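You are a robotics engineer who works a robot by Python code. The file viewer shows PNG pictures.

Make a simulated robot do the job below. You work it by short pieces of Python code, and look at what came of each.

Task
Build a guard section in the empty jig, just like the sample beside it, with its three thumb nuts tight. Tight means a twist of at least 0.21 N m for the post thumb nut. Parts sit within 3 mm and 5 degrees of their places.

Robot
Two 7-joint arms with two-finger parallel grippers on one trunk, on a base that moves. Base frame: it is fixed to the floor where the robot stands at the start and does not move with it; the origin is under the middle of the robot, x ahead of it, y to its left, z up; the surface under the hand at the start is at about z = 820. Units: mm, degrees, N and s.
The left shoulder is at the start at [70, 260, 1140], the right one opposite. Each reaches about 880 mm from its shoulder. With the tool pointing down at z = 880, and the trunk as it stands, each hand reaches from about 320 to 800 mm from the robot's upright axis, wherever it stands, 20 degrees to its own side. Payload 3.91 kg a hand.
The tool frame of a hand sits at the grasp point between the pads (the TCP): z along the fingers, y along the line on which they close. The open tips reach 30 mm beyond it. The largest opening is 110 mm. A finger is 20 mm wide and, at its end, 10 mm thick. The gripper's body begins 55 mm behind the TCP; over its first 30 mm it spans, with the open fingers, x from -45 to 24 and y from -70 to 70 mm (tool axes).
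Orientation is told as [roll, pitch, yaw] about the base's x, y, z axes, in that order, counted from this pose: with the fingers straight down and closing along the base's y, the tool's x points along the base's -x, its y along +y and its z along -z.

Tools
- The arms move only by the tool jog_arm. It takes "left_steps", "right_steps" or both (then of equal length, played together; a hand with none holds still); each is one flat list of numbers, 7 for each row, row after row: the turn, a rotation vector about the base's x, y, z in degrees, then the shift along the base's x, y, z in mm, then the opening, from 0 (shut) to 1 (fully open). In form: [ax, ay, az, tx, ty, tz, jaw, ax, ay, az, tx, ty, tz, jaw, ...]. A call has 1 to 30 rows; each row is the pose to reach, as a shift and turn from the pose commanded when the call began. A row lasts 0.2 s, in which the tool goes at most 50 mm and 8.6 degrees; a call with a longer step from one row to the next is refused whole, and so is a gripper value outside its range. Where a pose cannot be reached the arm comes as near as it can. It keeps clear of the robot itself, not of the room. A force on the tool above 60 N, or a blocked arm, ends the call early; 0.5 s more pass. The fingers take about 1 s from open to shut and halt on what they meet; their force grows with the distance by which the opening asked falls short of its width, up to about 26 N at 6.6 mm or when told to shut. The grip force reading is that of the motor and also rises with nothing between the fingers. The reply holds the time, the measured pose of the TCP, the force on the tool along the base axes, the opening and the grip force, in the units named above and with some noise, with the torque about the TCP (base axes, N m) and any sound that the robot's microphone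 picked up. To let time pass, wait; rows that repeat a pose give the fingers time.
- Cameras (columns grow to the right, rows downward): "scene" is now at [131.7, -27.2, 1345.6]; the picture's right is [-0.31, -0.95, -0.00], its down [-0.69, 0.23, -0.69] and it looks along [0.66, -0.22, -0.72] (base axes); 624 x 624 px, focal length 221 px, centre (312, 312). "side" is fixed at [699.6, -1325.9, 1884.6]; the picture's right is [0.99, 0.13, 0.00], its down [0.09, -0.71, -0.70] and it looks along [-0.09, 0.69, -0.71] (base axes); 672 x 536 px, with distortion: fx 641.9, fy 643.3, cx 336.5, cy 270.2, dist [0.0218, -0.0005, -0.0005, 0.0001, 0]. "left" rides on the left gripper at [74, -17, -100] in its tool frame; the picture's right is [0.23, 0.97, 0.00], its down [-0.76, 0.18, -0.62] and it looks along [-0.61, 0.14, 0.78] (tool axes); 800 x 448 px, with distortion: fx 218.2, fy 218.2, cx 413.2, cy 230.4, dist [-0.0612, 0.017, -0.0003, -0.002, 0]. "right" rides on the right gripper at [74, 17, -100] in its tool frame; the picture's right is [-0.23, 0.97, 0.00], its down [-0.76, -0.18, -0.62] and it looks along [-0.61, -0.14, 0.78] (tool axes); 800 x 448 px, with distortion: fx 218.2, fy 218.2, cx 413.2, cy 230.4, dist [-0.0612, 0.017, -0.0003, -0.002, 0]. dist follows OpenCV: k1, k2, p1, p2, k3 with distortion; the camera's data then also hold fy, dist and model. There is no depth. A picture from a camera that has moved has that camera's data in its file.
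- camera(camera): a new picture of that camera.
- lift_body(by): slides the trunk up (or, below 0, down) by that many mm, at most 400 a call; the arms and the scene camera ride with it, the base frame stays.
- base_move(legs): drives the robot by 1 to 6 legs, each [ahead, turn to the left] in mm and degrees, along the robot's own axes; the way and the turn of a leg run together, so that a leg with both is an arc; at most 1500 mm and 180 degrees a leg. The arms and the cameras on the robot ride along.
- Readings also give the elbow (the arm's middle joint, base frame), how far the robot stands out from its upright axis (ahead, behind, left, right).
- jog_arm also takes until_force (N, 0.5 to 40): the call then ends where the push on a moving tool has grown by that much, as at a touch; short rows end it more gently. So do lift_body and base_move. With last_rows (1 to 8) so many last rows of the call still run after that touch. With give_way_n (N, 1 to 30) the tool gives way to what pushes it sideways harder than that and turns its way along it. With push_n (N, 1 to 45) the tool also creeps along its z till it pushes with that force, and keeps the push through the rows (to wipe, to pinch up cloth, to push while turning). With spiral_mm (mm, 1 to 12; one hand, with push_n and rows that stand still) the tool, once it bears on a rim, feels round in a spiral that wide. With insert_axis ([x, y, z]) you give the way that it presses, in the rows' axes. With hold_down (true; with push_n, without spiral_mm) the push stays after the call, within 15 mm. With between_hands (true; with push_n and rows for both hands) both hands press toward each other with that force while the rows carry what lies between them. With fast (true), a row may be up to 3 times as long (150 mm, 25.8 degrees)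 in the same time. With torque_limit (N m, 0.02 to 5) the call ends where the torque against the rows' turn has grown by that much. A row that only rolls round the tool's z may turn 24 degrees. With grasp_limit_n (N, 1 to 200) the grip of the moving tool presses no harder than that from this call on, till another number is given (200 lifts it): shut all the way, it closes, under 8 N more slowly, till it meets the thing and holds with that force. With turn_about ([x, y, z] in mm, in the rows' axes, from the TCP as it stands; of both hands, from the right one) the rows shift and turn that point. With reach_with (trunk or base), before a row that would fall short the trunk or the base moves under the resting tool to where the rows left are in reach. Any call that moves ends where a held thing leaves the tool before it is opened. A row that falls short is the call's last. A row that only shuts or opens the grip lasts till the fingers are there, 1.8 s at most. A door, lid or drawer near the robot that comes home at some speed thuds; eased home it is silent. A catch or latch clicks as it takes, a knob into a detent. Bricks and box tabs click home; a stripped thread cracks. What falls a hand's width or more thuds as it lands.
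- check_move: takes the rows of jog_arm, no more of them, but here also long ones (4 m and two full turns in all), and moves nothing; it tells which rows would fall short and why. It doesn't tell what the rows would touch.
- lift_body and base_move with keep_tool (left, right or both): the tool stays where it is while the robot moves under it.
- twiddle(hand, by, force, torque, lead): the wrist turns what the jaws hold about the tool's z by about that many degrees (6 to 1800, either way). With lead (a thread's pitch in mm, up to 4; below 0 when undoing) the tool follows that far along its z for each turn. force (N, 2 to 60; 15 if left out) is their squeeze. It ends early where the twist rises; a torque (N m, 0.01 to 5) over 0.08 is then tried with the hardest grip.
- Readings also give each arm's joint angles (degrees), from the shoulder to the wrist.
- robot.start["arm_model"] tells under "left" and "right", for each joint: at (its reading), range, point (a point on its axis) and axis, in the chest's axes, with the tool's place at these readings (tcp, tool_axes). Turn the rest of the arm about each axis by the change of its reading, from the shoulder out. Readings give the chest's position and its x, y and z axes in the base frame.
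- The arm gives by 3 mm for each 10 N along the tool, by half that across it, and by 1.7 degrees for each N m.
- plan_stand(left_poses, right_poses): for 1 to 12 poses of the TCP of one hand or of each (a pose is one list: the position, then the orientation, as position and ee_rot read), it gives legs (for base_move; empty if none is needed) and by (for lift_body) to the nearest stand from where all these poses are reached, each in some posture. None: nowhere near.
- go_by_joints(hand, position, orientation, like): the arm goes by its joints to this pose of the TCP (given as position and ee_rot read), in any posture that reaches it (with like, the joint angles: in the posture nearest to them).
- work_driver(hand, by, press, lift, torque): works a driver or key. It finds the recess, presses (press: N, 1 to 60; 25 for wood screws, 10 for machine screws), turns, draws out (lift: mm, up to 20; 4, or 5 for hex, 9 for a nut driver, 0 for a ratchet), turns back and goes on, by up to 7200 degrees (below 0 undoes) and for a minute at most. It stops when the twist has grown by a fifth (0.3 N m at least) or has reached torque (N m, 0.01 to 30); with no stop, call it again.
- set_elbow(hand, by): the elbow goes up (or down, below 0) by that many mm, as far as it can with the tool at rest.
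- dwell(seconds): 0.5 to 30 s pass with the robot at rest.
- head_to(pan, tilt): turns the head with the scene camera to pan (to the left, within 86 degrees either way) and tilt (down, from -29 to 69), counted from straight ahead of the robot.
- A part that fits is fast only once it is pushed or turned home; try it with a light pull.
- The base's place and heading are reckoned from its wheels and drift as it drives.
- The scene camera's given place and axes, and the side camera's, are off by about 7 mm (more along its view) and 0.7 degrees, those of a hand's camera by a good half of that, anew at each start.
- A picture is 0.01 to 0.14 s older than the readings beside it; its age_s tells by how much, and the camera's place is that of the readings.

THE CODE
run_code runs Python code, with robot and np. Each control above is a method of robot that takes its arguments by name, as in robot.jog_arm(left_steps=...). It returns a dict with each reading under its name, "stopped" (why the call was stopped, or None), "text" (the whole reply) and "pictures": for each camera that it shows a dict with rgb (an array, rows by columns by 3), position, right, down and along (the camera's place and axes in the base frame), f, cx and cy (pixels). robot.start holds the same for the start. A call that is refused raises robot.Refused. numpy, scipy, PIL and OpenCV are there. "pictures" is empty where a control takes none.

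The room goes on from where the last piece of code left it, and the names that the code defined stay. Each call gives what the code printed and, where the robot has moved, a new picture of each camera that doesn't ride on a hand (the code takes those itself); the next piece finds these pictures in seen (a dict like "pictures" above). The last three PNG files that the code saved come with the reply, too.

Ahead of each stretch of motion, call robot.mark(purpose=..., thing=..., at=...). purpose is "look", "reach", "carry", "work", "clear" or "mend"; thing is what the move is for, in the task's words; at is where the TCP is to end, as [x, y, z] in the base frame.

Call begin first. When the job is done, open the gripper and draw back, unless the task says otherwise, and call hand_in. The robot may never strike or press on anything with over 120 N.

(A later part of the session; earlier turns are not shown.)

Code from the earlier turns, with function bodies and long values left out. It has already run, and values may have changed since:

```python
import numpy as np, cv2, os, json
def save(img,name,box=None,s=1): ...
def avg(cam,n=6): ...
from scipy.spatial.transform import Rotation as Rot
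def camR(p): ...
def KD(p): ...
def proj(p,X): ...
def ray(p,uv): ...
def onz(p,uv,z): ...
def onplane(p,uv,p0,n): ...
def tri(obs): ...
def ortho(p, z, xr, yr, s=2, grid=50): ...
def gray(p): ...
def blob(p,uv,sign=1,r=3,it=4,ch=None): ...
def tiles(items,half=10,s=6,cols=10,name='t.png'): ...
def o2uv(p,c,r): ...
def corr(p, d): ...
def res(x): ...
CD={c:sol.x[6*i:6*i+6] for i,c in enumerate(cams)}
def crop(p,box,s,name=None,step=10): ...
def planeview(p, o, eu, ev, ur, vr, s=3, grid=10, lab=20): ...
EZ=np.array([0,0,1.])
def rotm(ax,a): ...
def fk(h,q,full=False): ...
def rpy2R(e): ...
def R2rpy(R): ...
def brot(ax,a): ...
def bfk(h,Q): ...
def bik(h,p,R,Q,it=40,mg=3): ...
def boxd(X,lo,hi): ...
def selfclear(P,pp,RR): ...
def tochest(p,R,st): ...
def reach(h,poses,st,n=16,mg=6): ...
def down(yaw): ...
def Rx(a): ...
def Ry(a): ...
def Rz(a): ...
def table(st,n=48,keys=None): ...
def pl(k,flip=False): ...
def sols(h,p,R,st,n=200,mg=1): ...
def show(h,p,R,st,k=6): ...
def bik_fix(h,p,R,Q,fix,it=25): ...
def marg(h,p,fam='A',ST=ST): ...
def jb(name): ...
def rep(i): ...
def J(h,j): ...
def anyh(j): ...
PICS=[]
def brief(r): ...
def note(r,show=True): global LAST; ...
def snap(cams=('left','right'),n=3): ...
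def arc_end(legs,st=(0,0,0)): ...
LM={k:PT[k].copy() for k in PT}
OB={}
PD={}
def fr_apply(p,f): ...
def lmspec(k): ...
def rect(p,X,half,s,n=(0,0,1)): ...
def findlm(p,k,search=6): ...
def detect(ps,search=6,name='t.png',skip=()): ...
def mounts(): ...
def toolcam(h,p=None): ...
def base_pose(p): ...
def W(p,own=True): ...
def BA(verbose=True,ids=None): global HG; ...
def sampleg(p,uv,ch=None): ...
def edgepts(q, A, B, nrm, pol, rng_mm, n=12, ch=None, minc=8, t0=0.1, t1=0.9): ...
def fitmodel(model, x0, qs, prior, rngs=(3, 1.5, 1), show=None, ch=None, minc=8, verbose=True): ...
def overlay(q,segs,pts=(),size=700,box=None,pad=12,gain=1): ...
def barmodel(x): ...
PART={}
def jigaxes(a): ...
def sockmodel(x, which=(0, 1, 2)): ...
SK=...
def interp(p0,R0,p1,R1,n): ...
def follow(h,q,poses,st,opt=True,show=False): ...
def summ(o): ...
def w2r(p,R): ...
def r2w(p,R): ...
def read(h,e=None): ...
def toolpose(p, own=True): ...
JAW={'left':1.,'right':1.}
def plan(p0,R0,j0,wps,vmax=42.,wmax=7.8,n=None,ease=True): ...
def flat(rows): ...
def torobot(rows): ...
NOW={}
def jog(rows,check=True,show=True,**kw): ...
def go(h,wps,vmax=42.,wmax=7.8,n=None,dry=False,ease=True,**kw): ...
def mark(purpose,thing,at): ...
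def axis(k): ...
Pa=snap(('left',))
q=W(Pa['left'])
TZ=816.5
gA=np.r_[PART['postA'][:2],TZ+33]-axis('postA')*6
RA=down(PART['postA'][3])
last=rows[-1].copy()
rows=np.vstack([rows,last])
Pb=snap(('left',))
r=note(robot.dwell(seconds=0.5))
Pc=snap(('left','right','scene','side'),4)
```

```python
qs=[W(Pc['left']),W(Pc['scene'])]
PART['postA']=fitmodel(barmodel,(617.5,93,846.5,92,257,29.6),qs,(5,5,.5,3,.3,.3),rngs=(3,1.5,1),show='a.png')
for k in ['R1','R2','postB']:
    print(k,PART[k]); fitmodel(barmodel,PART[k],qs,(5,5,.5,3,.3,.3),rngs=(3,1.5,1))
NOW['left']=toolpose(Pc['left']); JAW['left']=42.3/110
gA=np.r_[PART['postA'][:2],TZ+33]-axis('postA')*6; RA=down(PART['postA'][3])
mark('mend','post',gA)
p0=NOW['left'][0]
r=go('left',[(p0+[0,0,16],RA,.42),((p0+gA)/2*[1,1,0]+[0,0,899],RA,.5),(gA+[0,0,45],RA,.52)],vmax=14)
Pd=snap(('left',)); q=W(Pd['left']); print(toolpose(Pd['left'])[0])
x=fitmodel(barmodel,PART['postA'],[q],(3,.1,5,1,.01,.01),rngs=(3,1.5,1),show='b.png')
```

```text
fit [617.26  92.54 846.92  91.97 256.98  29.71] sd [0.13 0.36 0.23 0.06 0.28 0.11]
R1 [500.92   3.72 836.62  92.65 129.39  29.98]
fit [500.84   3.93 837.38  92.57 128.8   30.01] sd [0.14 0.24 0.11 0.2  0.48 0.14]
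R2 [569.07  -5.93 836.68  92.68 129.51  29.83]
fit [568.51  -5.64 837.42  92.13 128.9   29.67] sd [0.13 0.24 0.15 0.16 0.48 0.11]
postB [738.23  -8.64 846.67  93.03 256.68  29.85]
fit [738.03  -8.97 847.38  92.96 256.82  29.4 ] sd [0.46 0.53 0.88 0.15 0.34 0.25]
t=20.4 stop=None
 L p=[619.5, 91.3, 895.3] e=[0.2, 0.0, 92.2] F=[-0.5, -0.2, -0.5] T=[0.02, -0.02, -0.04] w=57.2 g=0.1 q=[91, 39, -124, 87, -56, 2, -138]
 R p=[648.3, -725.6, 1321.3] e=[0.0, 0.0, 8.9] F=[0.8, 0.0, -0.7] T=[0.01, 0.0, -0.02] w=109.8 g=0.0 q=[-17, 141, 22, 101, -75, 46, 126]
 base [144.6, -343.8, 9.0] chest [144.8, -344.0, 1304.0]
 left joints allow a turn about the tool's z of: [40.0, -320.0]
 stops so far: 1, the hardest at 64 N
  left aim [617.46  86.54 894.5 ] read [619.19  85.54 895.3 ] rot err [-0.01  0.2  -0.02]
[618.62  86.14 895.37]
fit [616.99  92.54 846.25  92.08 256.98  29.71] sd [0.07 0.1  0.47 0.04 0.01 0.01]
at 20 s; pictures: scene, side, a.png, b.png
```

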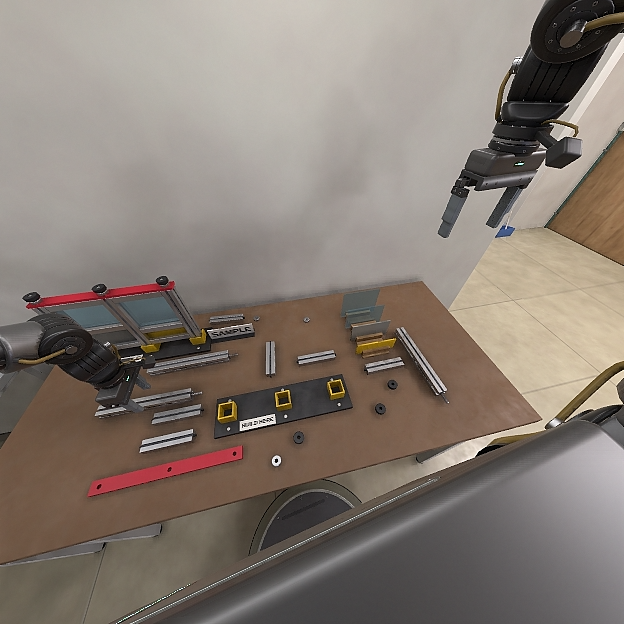

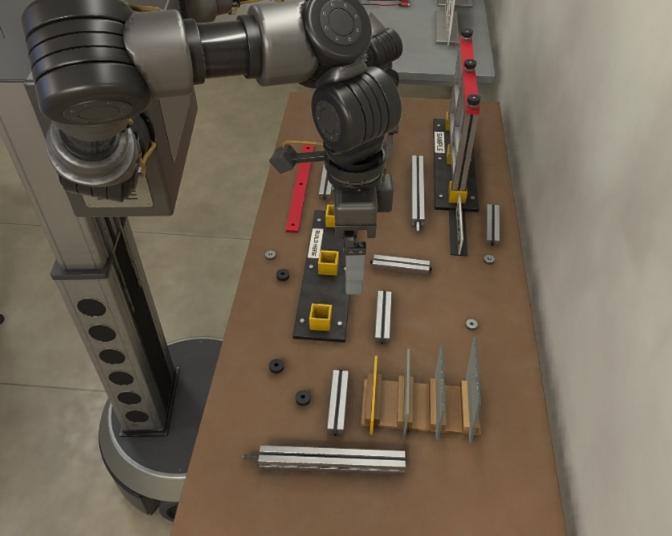

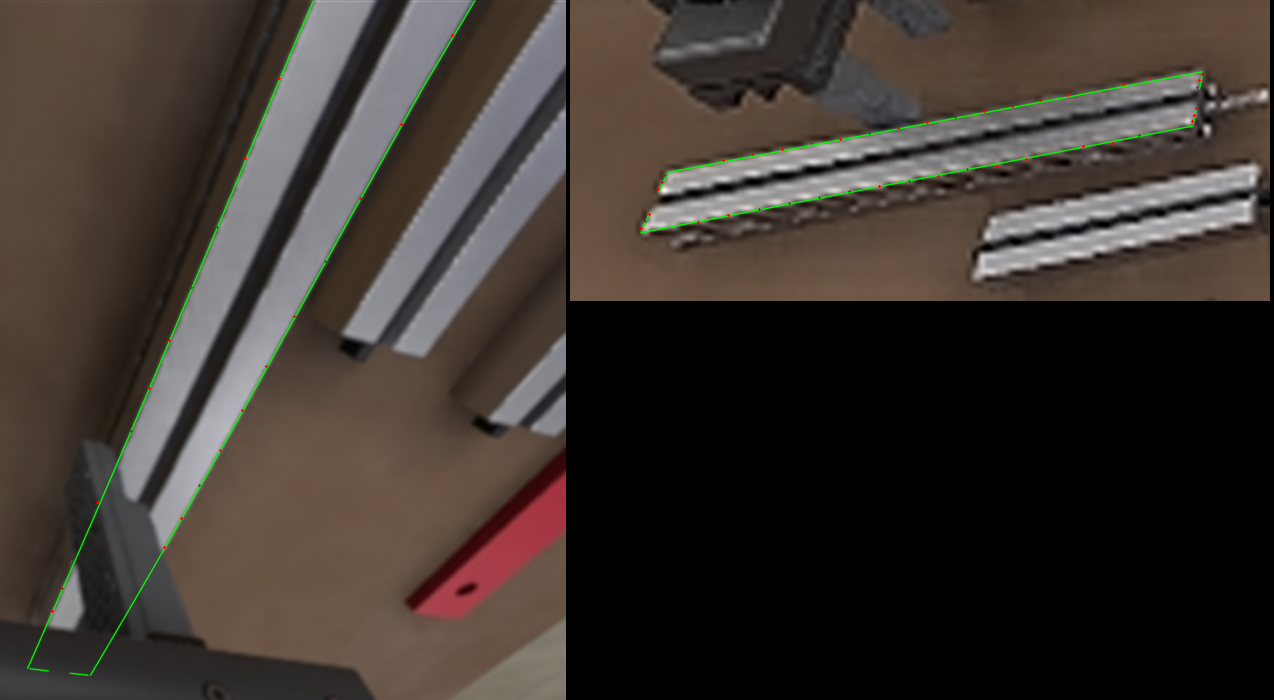

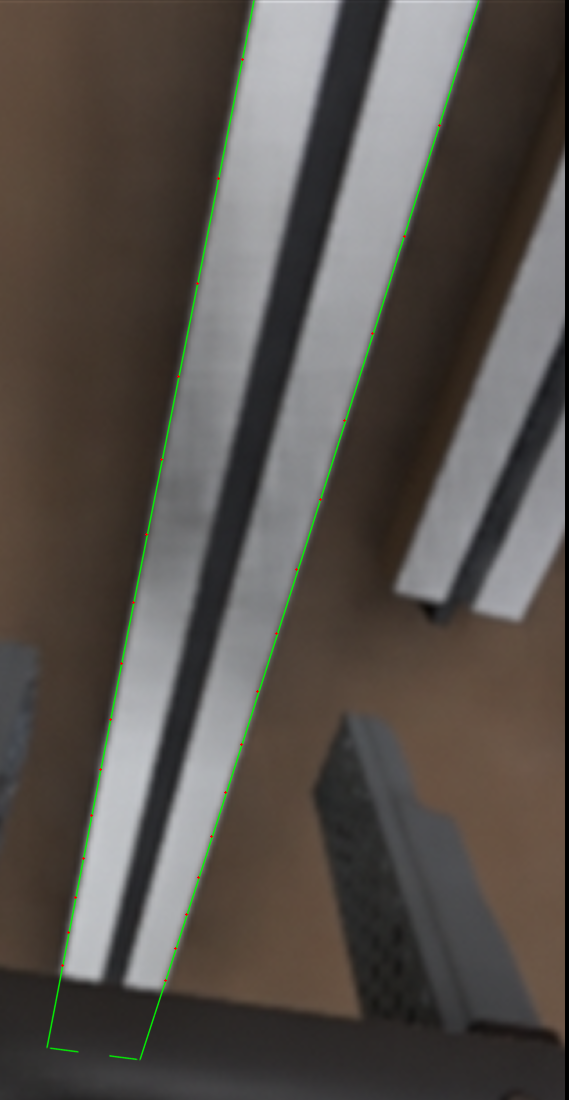

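```python
NOW['left']=toolpose(Pd['left'])
gA=np.array([617.2,86.5,850.]); RA=down(92.05)
mark('reach','post',gA)
r=go('left',[(gA,RA,JAW['left'])],vmax=10,until_force=5)
def grip(h,j,show=True,**kw): return jog({h:np.array([[0,0,0,0,0,0,j]])},check=False,show=show,**kw)
if not r['stopped']:
    r=grip('left',0)
Pe=snap(('left',)); save(Pe['left']['rgb'],'a.png',None,2)
```

```text
t=23.1 stop=stopped in row 6 (left hand): the force on the tool changed by as much as was asked; the commanded pose now lies on the row's line, as far along as the tool got
 L p=[617.2, 92.7, 850.0] e=[0.2, 0.1, 92.2] F=[-0.5, 0.4, 0.5] T=[-0.01, -0.04, 0.02] w=56.9 g=0.1 q=[85, 37, -125, 82, -52, 1, -140]
 R p=[648.2, -725.6, 1321.2] e=[0.0, 0.0, 8.9] F=[-0.5, -0.5, -0.2] T=[0.0, 0.0, -0.01] w=109.8 g=0.1 q=[-17, 141, 22, 101, -75, 46, 126]
 base [144.6, -343.8, 9.0] chest [144.8, -344.0, 1303.9]
 left joints allow a turn about the tool's z of: [40.0, -330.0]
 stops so far: 1, the hardest at 64 N
 stopped in row 6 (left hand): the force on the tool changed by as much as was asked; the commanded pose now lies on the row's line, as far along as the tool got
  left aim [617.2  86.5 850. ] read [616.89  86.95 850.  ] rot err [-0.11  0.2  -0.09]
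at 23 s; pictures: scene, side, a.png
```

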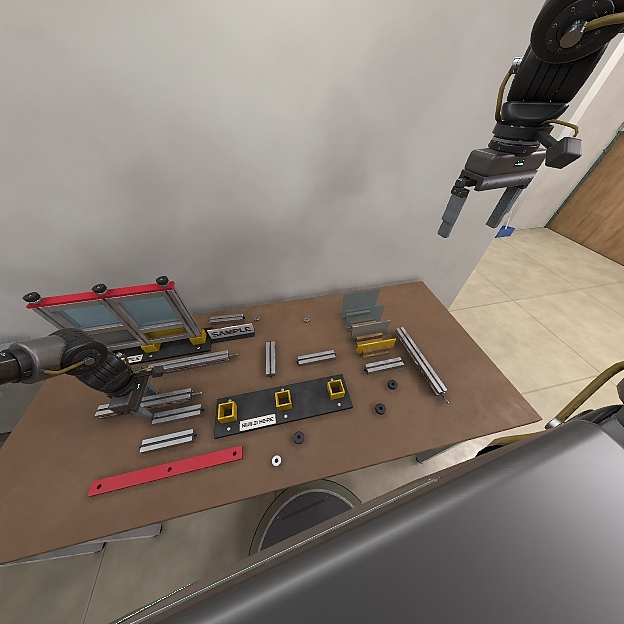

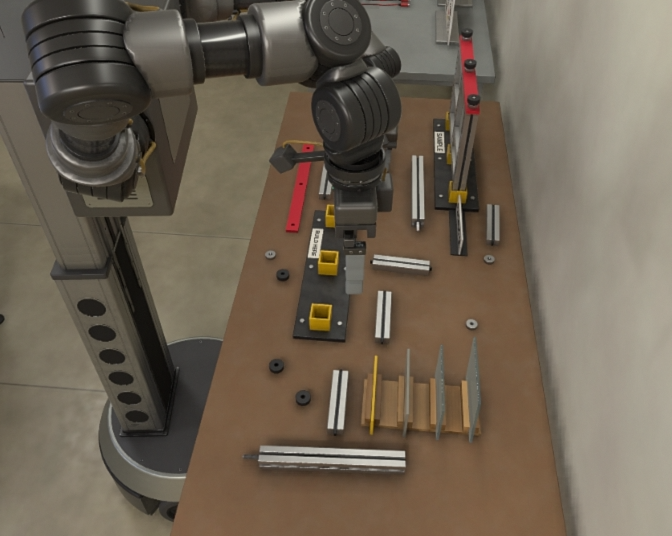

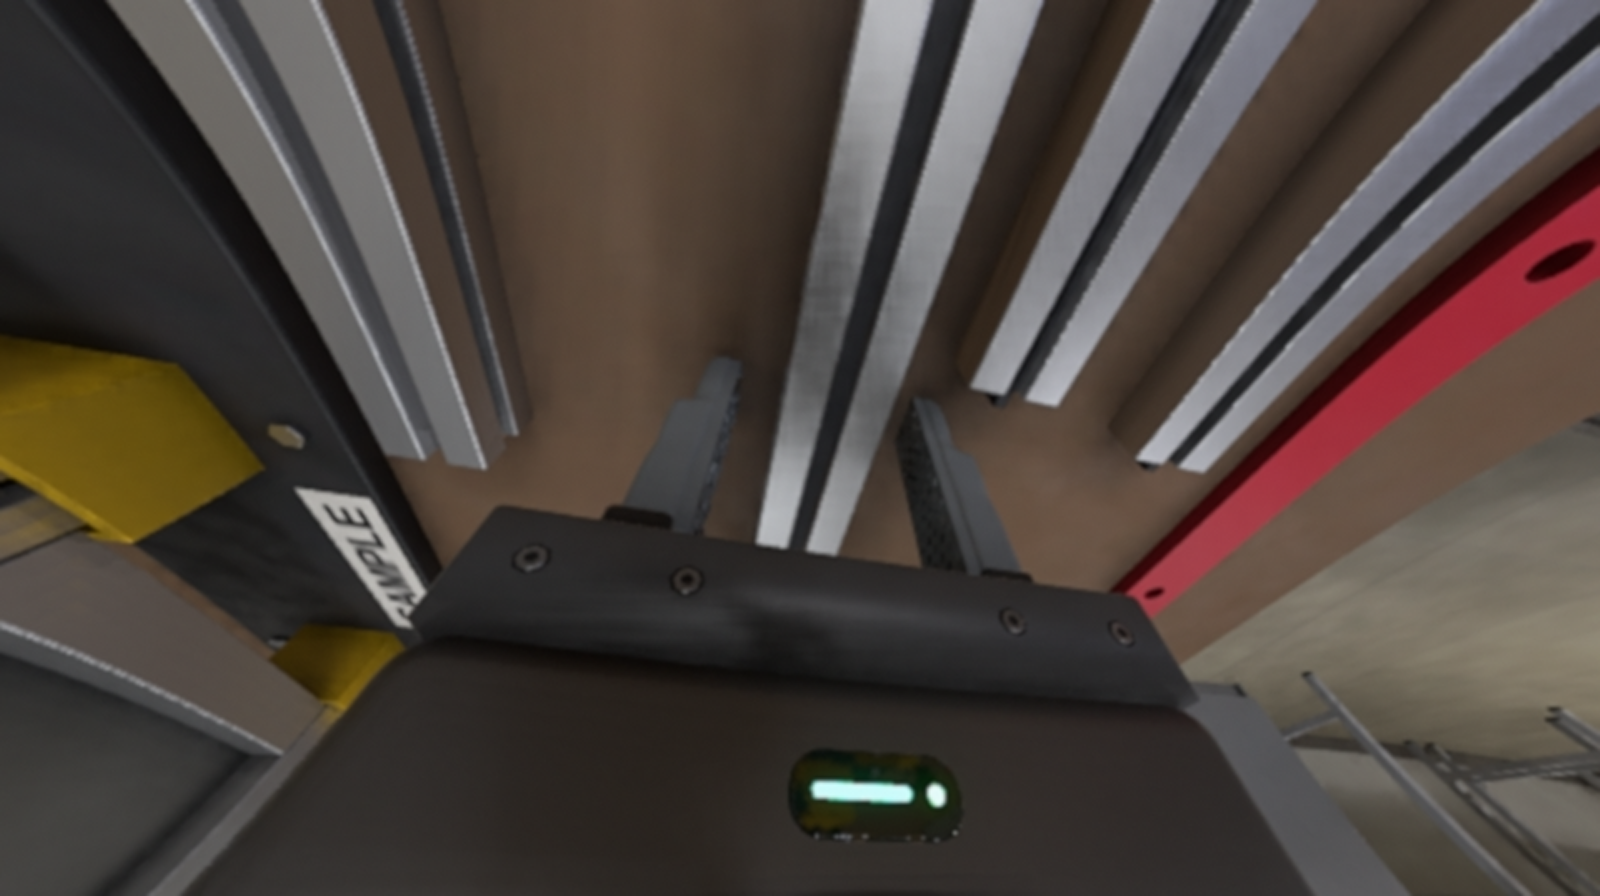

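```python
detect([Pd['left'],Pe['left']],search=4); print({i:list(OB[i]) for i in (Pd['left']['id'],Pe['left']['id'])})
s=BA(1)
for P_ in (Pa,Pc,Pd,Pe): print(toolpose(P_['left'])[0],PD[P_['left']['id']])
def slotmodel(x):
    E=barmodel(x[:6]); c=np.array(x[:3]); a=np.radians(x[3]); d=np.array([np.cos(a),np.sin(a),0]); n=np.array([-d[1],d[0],0])
    for s in (1,-1): E.append((c-d*x[4]/2+s*n*x[6]/2,c+d*x[4]/2+s*n*x[6]/2,s*n,1,16))
    return E
for k in ['postB','R2','R1']:
    fitmodel(barmodel,PART[k],[W(P_['left']) for P_ in (Pa,Pc,Pd,Pe)],(5,5,5,3,.01,2),rngs=(3,1.5,1),verbose=2)
fitmodel(slotmodel,np.r_[PART['postA'],7],[W(P_['left']) for P_ in (Pc,Pd,Pe)],(5,.1,5,3,.01,2,2),rngs=(3,1.5,1),verbose=2)
im=crop(Pe['left'],(330,160,500,280),8); save(np.clip(im*1.6,0,255).astype(np.uint8),'a.png')
```

```text
{18: ['h1', 'h2', 's2'], 19: ['h1', 's2']}
rms 0.5608396163203679 hand [ 23.07 -62.87  25.11  45.75   9.66  55.15  29.99]
scene [-0.7  -0.15  0.38  3.   -2.55 11.7 ] +- [0.08 0.07 0.06 0.73 0.9  0.73]
side [-0.45 -0.14  0.01  5.49  3.77  4.25] +- [0.05 0.06 0.06 1.75 1.58 1.78]
left [-0.08  0.52  0.26 -0.02 -1.79 -1.22] +- [0.07 0.06 0.05 0.18 0.28 0.62]
right [ 0.05  0.2  -0.1  -2.27  5.1  10.18] +- [0.07 0.05 0.04 0.16 0.28 0.58]
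{0: array([0., 0., 0.]), 1: array([-1.86, -5.54, -0.25])}
j1f [ 583.48 -152.4   832.15] [0.6  0.49 0.78]
j1n [ 503.36 -155.33  832.13] [0.54 0.42 0.78]
j2f [ 589.73 -312.17  832.17] [0.61 0.48 0.78]
j2n [ 509.61 -315.46  832.14] [0.57 0.42 0.78]
j3f [ 596.12 -472.19  832.11] [0.67 0.52 0.78]
j3n [ 516.   -475.35  832.15] [0.63 0.48 0.78]
spacing [np.float64(160.25), np.float64(160.02), np.float64(159.9), np.float64(160.14), np.float64(160.16), np.float64(160.11), np.float64(80.17), np.float64(80.18)]
[663.74 112.7  924.27] [ 0.   -0.03  0.05  0.07 -0.39  0.53]
[665.42 118.22 874.08] [-0.01  0.02  0.07  0.33 -0.06  0.43]
[619.    86.25 894.79] [-0.01 -0.02 -0.02 -0.17 -0.24  0.55]
[617.53  86.29 849.88] [ 0.04 -0.04  0.   -0.24 -0.7  -0.69]
fit [737.71  -8.83 847.71  92.82 256.68  29.49] sd [0.15 0.13 0.17 0.09 0.01 0.09]
   c0/e0:6,0.05 c0/e1:3,-0.14 c0/e2:3,-0.07 c0/e3:6,0.08 c1/e0:5,0.11 c1/e1:3,0.05 c1/e2:3,0.06 c1/e3:5,0.09 c2/e0:7,-0.00 c2/e1:3,-0.08 c2/e2:3,-0.04 c2/e3:6,-0.05 c3/e0:6,-0.21 c3/e1:3,0.03 c3/e2:3,0.00 c3/e3:5,-0.11
fit [568.95  -6.04 838.16  92.18 129.51  29.52] sd [0.11 0.08 0.18 0.09 0.01 0.08]
   c0/e0:11,0.27 c0/e1:3,0.04 c0/e2:3,-0.14 c0/e3:10,-0.32 c1/e0:9,-0.00 c1/e1:3,0.02 c1/e2:3,-0.27 c1/e3:8,-0.01 c2/e0:13,0.06 c2/e1:3,0.06 c2/e2:3,-0.00 c2/e3:12,-0.01 c3/e0:11,-0.39 c3/e1:3,0.13 c3/e2:3,0.04 c3/e3:11,0.58
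fit [502.02   3.38 838.68  92.59 129.39  29.74] sd [0.2  0.09 0.2  0.06 0.01 0.08]
   c0/e0:15,-0.04 c0/e1:3,0.00 c0/e2:3,-0.28 c0/e3:14,-0.08 c1/e0:9,0.14 c1/e1:3,0.05 c1/e2:3,-0.21 c1/e3:11,-0.32 c2/e0:16,0.07 c2/e1:3,0.15 c2/e2:3,0.01 c2/e3:16,-0.02 c3/e0:13,-0.39 c3/e1:3,0.13 c3/e2:3,-0.04 c3/e3:14,0.37
fit [617.6   92.54 848.01  92.06 256.98  29.41   6.35] sd [0.05 0.1  0.13 0.03 0.01 0.09 0.07]
   c0/e0:11,0.01 c0/e3:11,-0.03 c0/e6:10,0.08 c0/e7:9,0.02 c1/e0:15,0.20 c1/e3:15,-0.03 c1/e6:15,0.03 c1/e7:15,-0.16 c2/e0:11,-0.17 c2/e3:10,0.29 c2/e6:11,-0.42 c2/e7:10,0.10
at 23 s; pictures: t.png, a.png
```

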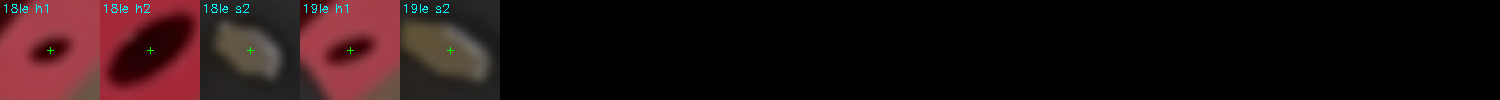

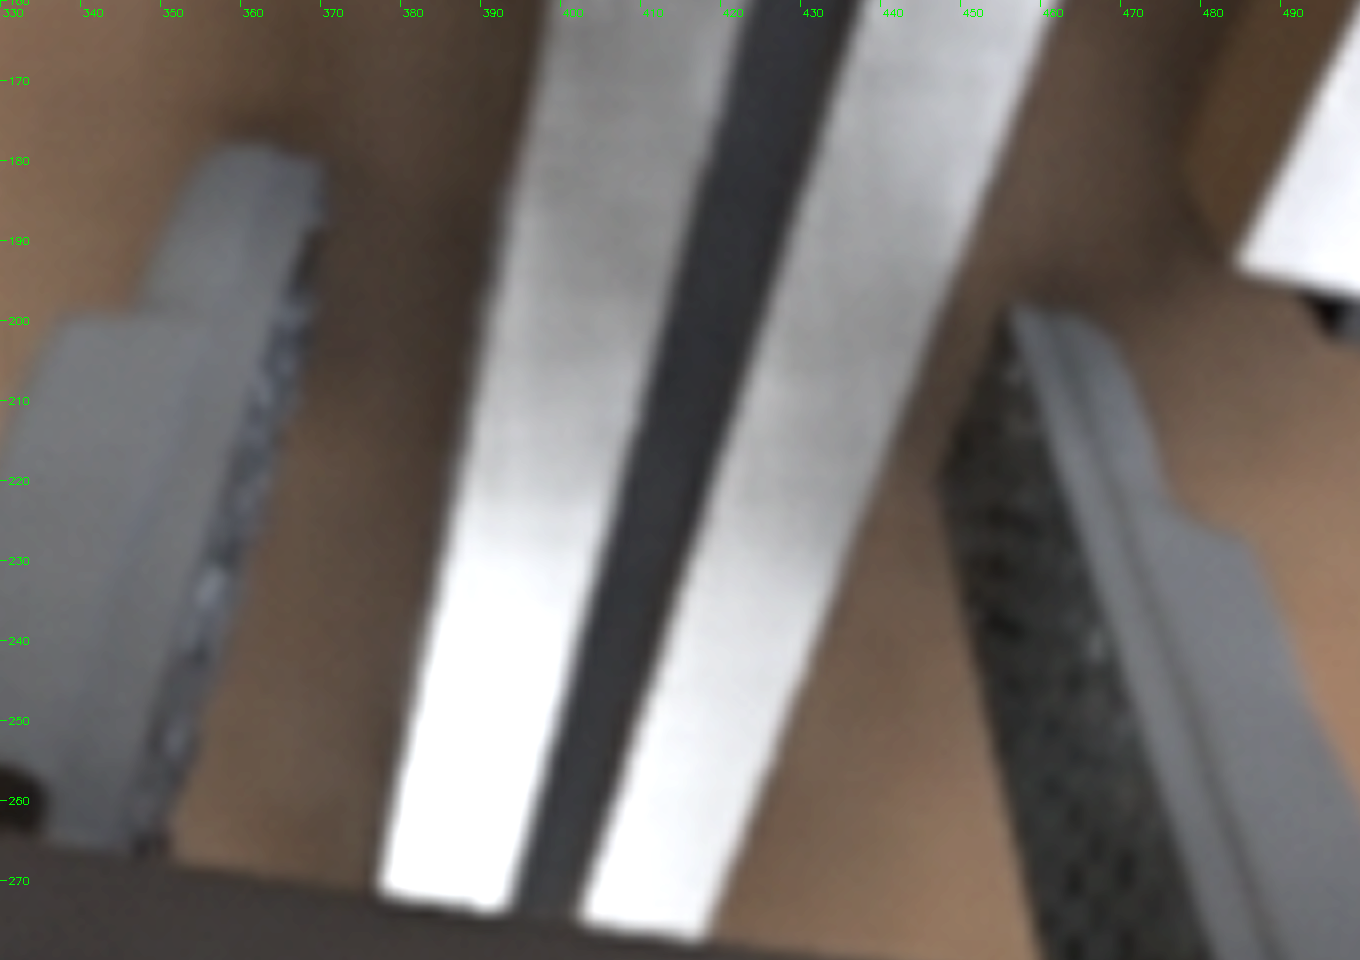

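```python
TZ=819.
NOW['left']=toolpose(Pe['left'])
mark('reach','post',NOW['left'][0]+[0,0,1.5])
r=jog({'left':np.array([[0,0,0,0,0,1.5,.44],[0,0,0,0,0,1.5,0]])},check=False)
Pf=snap(('left',)); save(Pf['left']['rgb'],'a.png',None,2)
def tcam(p): 
    q=corr(toolcam(p['cam'],p),CD[p['cam']]); 
    for k in [k for k in q if k.startswith('g') and k!='grip']: q.pop(k)
    return q
def heldmodel(x,lo=-55,hi=80,w=29.4,sl=6.35):
    # in the tool frame: y, z of the top face's middle line at x=0, yaw, pitch, roll (deg)
    R=Rot.from_euler('zyx',x[2:5],degrees=True).as_matrix(); c=np.array([0,x[0],x[1]]); d,n=R[:,0],R[:,1]; E=[]
    for s in (1,-1):
        E.append((c+d*lo+s*n*w/2,c+d*hi+s*n*w/2,s*n,-1,30,{'t0':0,'t1':1}))
        E.append((c+d*lo+s*n*sl/2,c+d*hi+s*n*sl/2,s*n,1,30,{'t0':0,'t1':1}))
    return E
x=fitmodel(lambda x:heldmodel(x,18,85),(0,2,0,0,0),[tcam(Pf['left'])],(1,3,1,1,.3),rngs=(3,1.5,1),show='b.png',verbose=2)
```

```text
t=24.1 stop=None
 L p=[617.9, 92.8, 851.7] e=[0.0, -0.1, 92.5] F=[0.2, 0.3, 0.5] T=[0.09, 0.02, 0.03] w=30.0 g=26.1 q=[85, 37, -124, 82, -53, 1, -140]
 R p=[648.3, -725.6, 1321.2] e=[0.0, 0.0, 8.9] F=[-0.1, -0.1, -0.2] T=[0.03, 0.01, 0.0] w=109.8 g=0.0 q=[-17, 141, 22, 101, -75, 46, 126]
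 base [144.6, -343.8, 9.0] chest [145.0, -344.1, 1304.0]
 left joints allow a turn about the tool's z of: [40.0, -330.0]
 stops so far: 1, the hardest at 64 N
  left aim [617.53  86.29 851.38] read [617.8   86.95 851.7 ] rot err [ 0.14 -0.09  0.44]
fit [-0.19  3.44  0.28 -0.33  0.07] sd [0.13 0.53 0.14 0.52 0.32]
   c0/e0:30,0.03 c0/e1:30,-0.23 c0/e2:30,0.01 c0/e3:30,-0.13
at 24 s; pictures: scene, side, a.png, b.png
```

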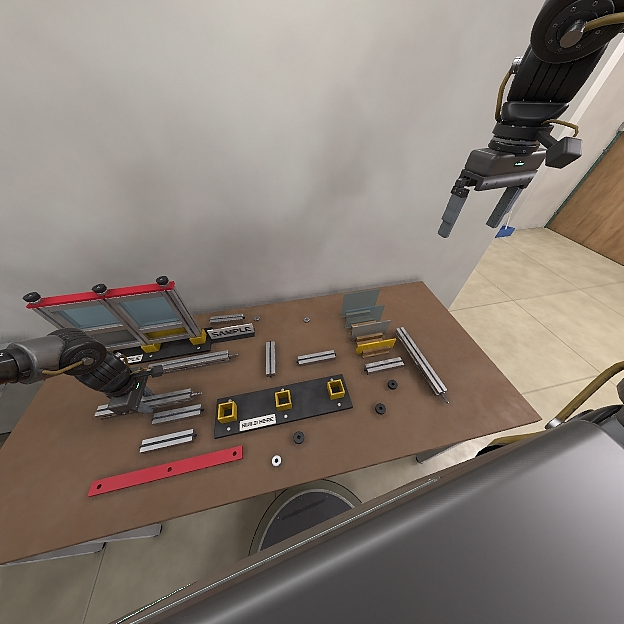

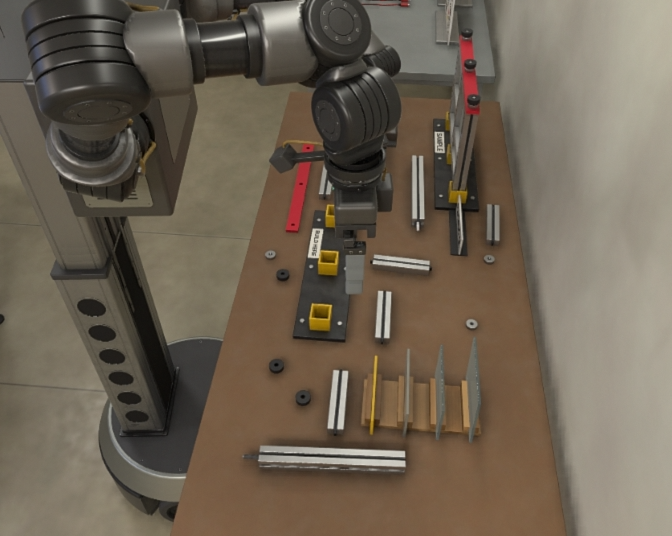

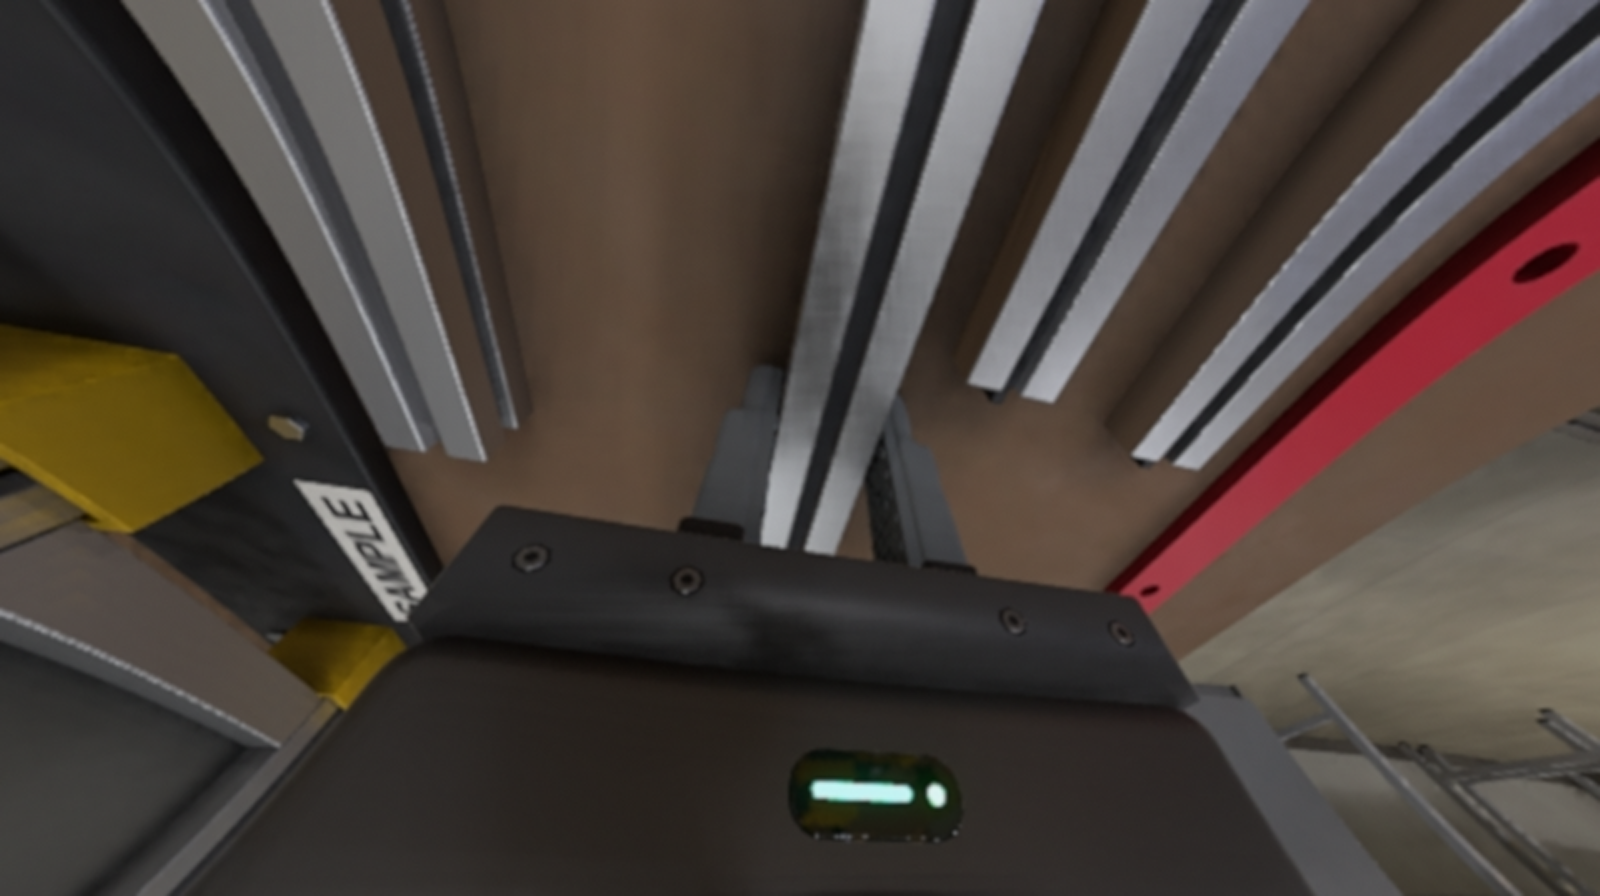

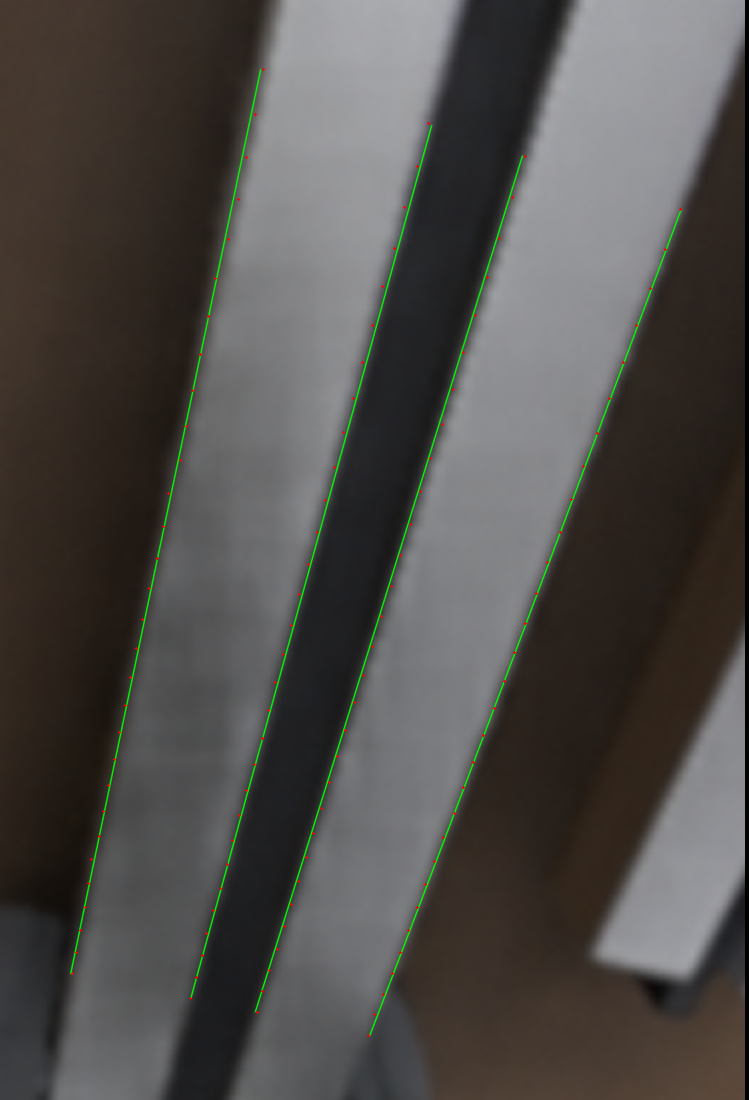

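```python
SK=fitmodel(sockmodel,SK+[0,0,2,0,0,0,0],[W(PICS[i]) for i in (1,2,3,8,9)],(2,2,4,.3,.3,2,2),rngs=(2,1.2))
EU,EN=jigaxes(SK[3]); SOCK=[np.r_[SK[:2],866.]+EU*(i-1)*160.1 for i in range(3)]; print(SOCK)
RIL=np.c_[EZ,-EN,EU]
def slerp(R0,R1,t): return Rot.from_rotvec(Rot.from_matrix(R1@R0.T).as_rotvec()*t).as_matrix()@R0
p0,R0=NOW['left']
tgt=SOCK[1]-EU*17.5+EZ*(134.5+25)
wp=[(p0+[0,0,45],R0,0),(p0+[-15,-60,135],slerp(R0,RIL,.3),0),(tgt+[15,140,18],slerp(R0,RIL,.75),0),(tgt,RIL,0)]
rows=go('left',wp,vmax=30,wmax=6,dry=True)
for rw in rows:
    R=Rot.from_rotvec(rw[:3],degrees=True).as_matrix()@R0; p=p0+rw[3:6]; print(p.round(),(p+R@np.array([-134.5,0,32.5])).round())
mark('carry','post',tgt)
r=go('left',wp,vmax=30,wmax=6)
Pg=snap(('left','right','scene','side'),4); save(Pg['left']['rgb'],'a.png',None,2)
```

```text
fit [ 549.77 -313.67  864.55    2.25  160.19   43.33   32.79] sd [0.05 0.05 0.07 0.02 0.07 0.09 0.11]
[array([ 543.49, -153.7 ,  866.  ]), array([ 549.77, -313.67,  866.  ]), array([ 556.04, -473.65,  866.  ])]
20 rows every row is in reach
[618.  86. 866.] [613. 221. 833.]
[618.  86. 895.] [613. 221. 863.]
[616.  81. 924.] [612. 213. 884.]
[613.  69. 945.] [609. 197. 892.]
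[610.  56. 960.] [606. 178. 895.]
[607.  43. 973.] [603. 157. 895.]
[603.  28. 985.] [599. 134. 896.]
[598.   9. 997.] [595. 106. 898.]
[ 593.  -13. 1008.] [590.  73. 900.]
[ 587.  -38. 1019.] [585.  36. 902.]
[ 581.  -65. 1028.] [579.  -3. 904.]
[ 575.  -92. 1036.] [574. -43. 906.]
[ 570. -121. 1041.] [569. -84. 908.]
[ 565. -149. 1043.] [ 564. -125.  907.]
[ 561. -178. 1043.] [ 561. -167.  905.]
[ 557. -207. 1041.] [ 558. -208.  903.]
[ 554. -236. 1038.] [ 555. -248.  900.]
[ 552. -265. 1033.] [ 552. -287.  897.]
[ 550. -286. 1028.] [ 551. -316.  893.]
[ 549. -296. 1026.] [ 550. -329.  891.]
t=28.5 stop=None
 L p=[550.7, -290.5, 1027.1] e=[95.9, 89.6, -171.6] F=[-0.5, 0.5, -2.9] T=[0.07, 0.0, -0.02] w=30.0 g=25.8 q=[56, 36, -95, 107, 0, 25, -126]
 R p=[648.5, -725.8, 1321.1] e=[0.0, 0.0, 8.9] F=[-0.2, -1.1, 0.1] T=[0.03, 0.04, 0.01] w=109.8 g=0.0 q=[-17, 141, 22, 101, -75, 47, 126]
 base [144.6, -343.8, 9.0] chest [145.1, -344.2, 1303.8]
 left joints allow a turn about the tool's z of: [50.0, -310.0]
 stops so far: 1, the hardest at 64 N
  left aim [ 549.08 -296.19 1025.5 ] read [ 548.94 -296.06 1027.1 ] rot err [-0.06  0.4   0.  ]
at 28 s; pictures: scene, side, a.png
```

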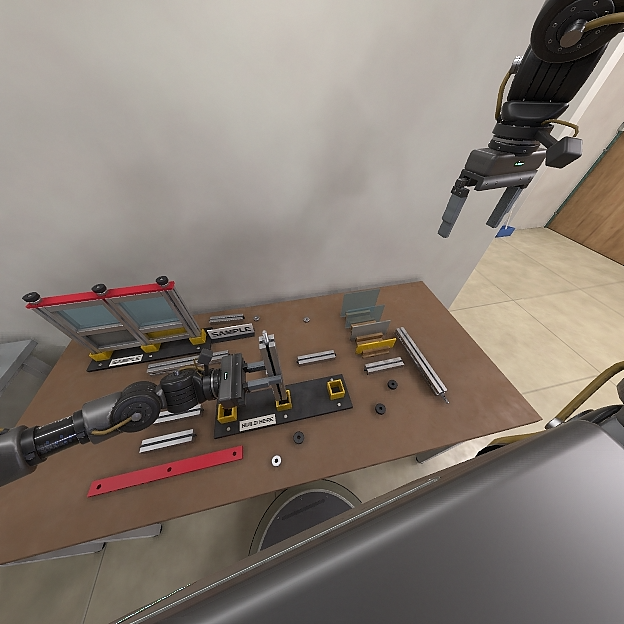

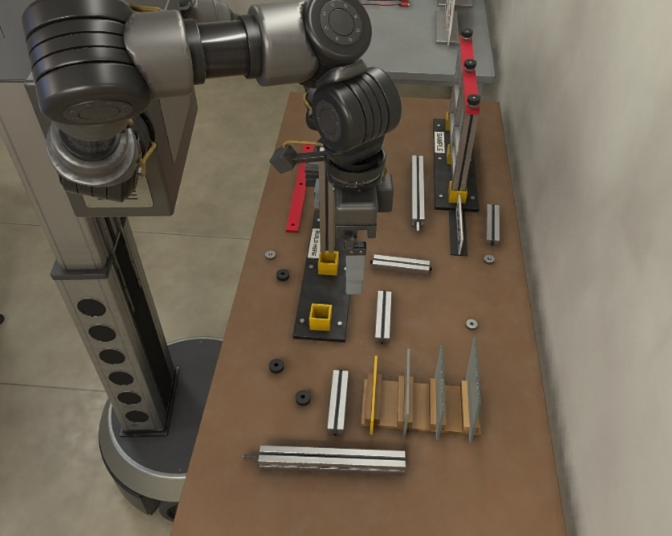

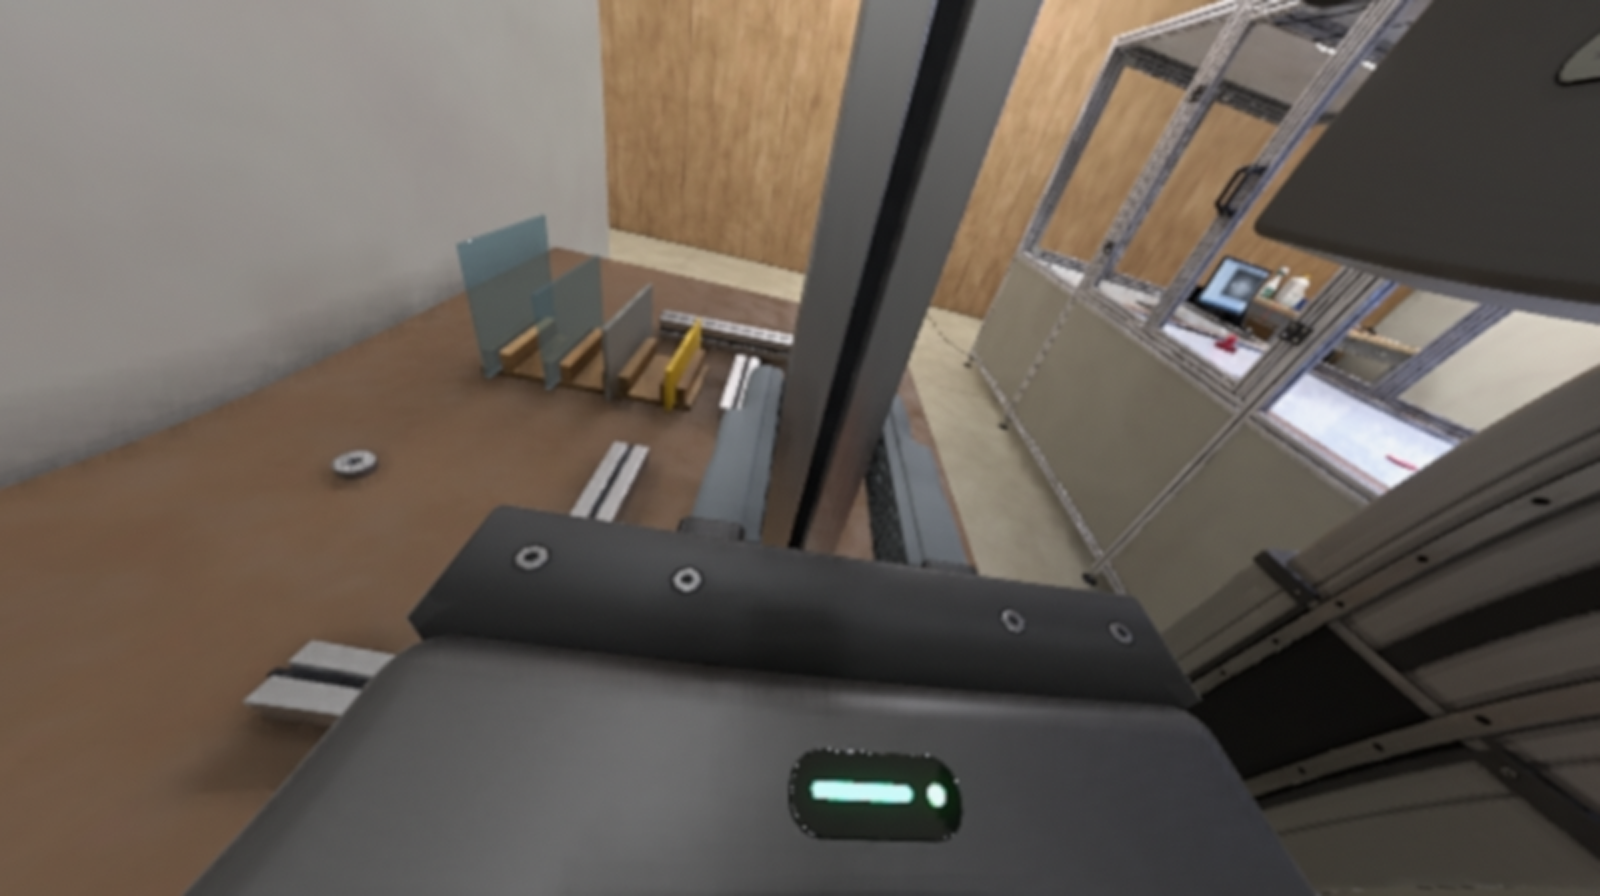

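```python
detect([Pg['scene'],Pg['left']],search=4,name=None); print({i:list(OB[i]) for i in (Pg['scene']['id'],Pg['left']['id'])})
s=BA(0)
def boxsegs(c,ax,half):
    S_=[]
    for i in range(3):
        j,k=(i+1)%3,(i+2)%3
        for a in (1,-1):
            for b in (1,-1):
                m=np.array(c)+a*ax[j]*half[j]+b*ax[k]*half[k]; S_.append((m-ax[i]*half[i],m+ax[i]*half[i]))
    return S_
p,R=toolpose(Pg['left']); print(p,np.degrees(Rot.from_matrix(R@RIL.T).as_rotvec()))
foot=p+R@np.array([-134.5,0,17.5]); print('foot',foot,'off (EU,EN)',(foot-SOCK[1])@EU,(foot-SOCK[1])@EN)
segs=boxsegs(p+R@np.array([-6,0,17.5]),R.T,(128.5,15,15))
sk=[(e[0],e[1]) for e in sockmodel(SK,(1,))]
a=overlay(W(Pg['scene']),segs+sk,size=1000,gain=1.3); b=overlay(W(Pg['side']),segs+sk,size=1000,gain=1.3)
save(np.hstack([a[:998],b[:998]]),'a.png')
a=overlay(W(Pg['scene']),sk,size=700,gain=1.3,pad=14); b=overlay(W(Pg['side']),sk,size=700,gain=1.3,pad=14)
h_=min(len(a),len(b)); save(np.hstack([a[:h_],b[:h_]]),'b.png')
def heldmodel2(x,pol=0):
    E=heldmodel(x,18,85); return [(e[0],e[1],e[2],pol if i%2==0 else 1,e[4],e[5]) for i,e in enumerate(E)]
x=fitmodel(heldmodel2,(0,3,0,0,0),[tcam(Pg['left'])],(1,3,1,1,.3),rngs=(1.5,1),verbose=2)
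```

```text
{23: ['h1', 'h2', 'h3', 'j1n', 'j2n', 'j3n', 'n1', 'n2', 'n3', 's1', 's2', 's3', 'w1', 'w2', 'w3'], 21: []}
[ 548.06 -296.08 1026.79] [-0.03  0.34 -0.02]
foot [ 547.94 -313.62  892.3 ] off (EU,EN) -0.11952232434101762 -1.8229543951435883
fit [-1.63 -6.15  0.14 -0.08 14.3 ] sd [0.18 1.01 0.22 0.41 1.13]
   c0/e0:30,-0.01 c0/e1:30,0.10 c0/e2:29,-0.03 c0/e3:30,0.12
at 28 s; pictures: a.png, b.png
```

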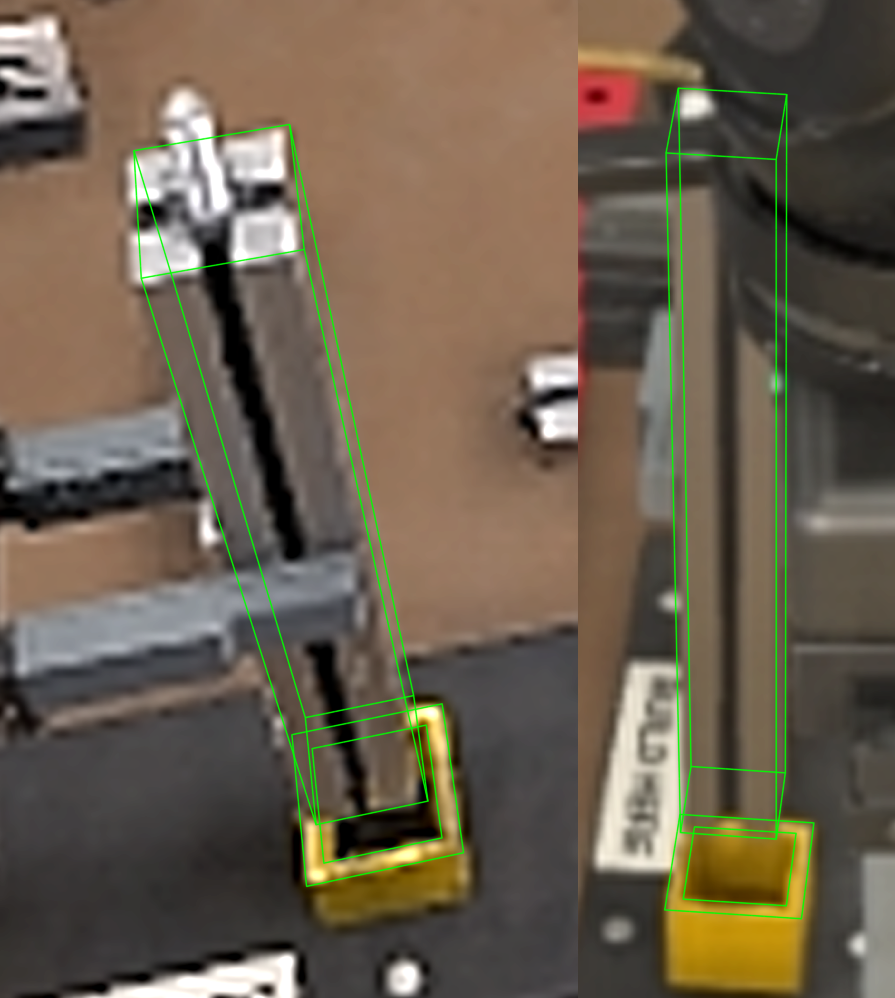

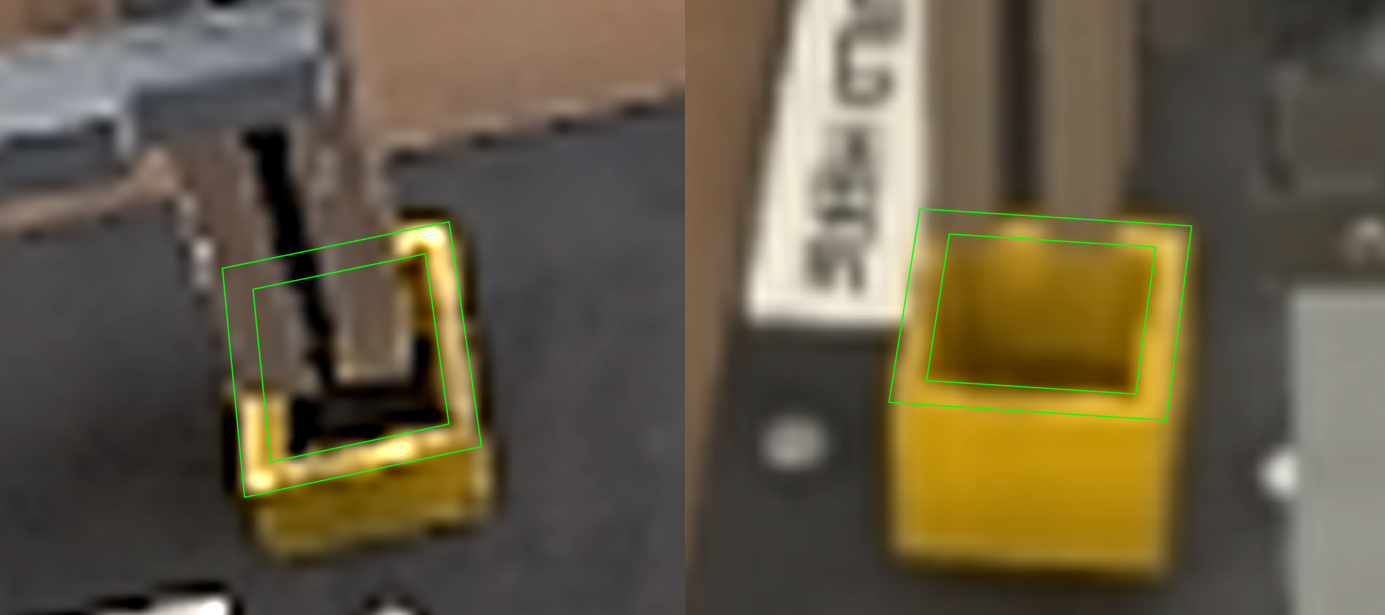

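```python
def groove(q,A,B,n,half=8,N=8,sign=-1,show=True,w=3.2):
    A=np.array(A,float);B=np.array(B,float); a=np.arange(-half,half+.01,.1); out=[]
    for i in range(N):
        ts=(i+np.linspace(0,1,9))/N; X=A+ts[:,None,None]*(B-A)+a[None,:,None]*np.array(n)
        g=sampleg(q,proj(q,X)).mean(0)*sign; bg=np.percentile(g,30); pk=g.max()
        ww=np.clip(g-(bg+.4*(pk-bg)),0,None); ww[np.abs(a-a[g.argmax()])>2*w]=0; out.append((ww@a)/ww.sum())
    if show: print(np.round(out,2))
    return np.array(out)
qs_,qd_=W(Pg['scene']),W(Pg['side'])
c=SOCK[1]*[1,1,0]
print('EU offsets, z 900..980 and 1050..1140'); groove(qs_,c-EN*15+EZ*900,c-EN*15+EZ*990,EU,N=4); groove(qs_,c-EN*15+EZ*1055,c-EN*15+EZ*1140,EU,N=4)
print('EN offsets, z 900..1060'); groove(qd_,c+EU*15+EZ*900,c+EU*15+EZ*1060,EN,N=8)
print('sample, for reference'); sc=LM['s3']+EN*40.1; sc[2]=0; groove(qd_,sc+EU*15+EZ*900,sc+EU*15+EZ*1060,EN,N=4); groove(qs_,sc-EN*15+EZ*900,sc-EN*15+EZ*1060,EU,N=4)
```

```text
EU offsets, z 900..980 and 1050..1140
[-2.04 -1.81 -2.22 -2.  ]
[-1.61 -1.52 -1.86 -1.69]
EN offsets, z 900..1060
[-1.43 -1.2  -0.85 -0.43 -0.29 -0.05  0.12  0.18]
sample, for reference
[0.16 0.54 0.54 0.78]
[0.4  0.79 0.7  0.68]
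at 28 s; pictures: none, as the robot has not moved
```

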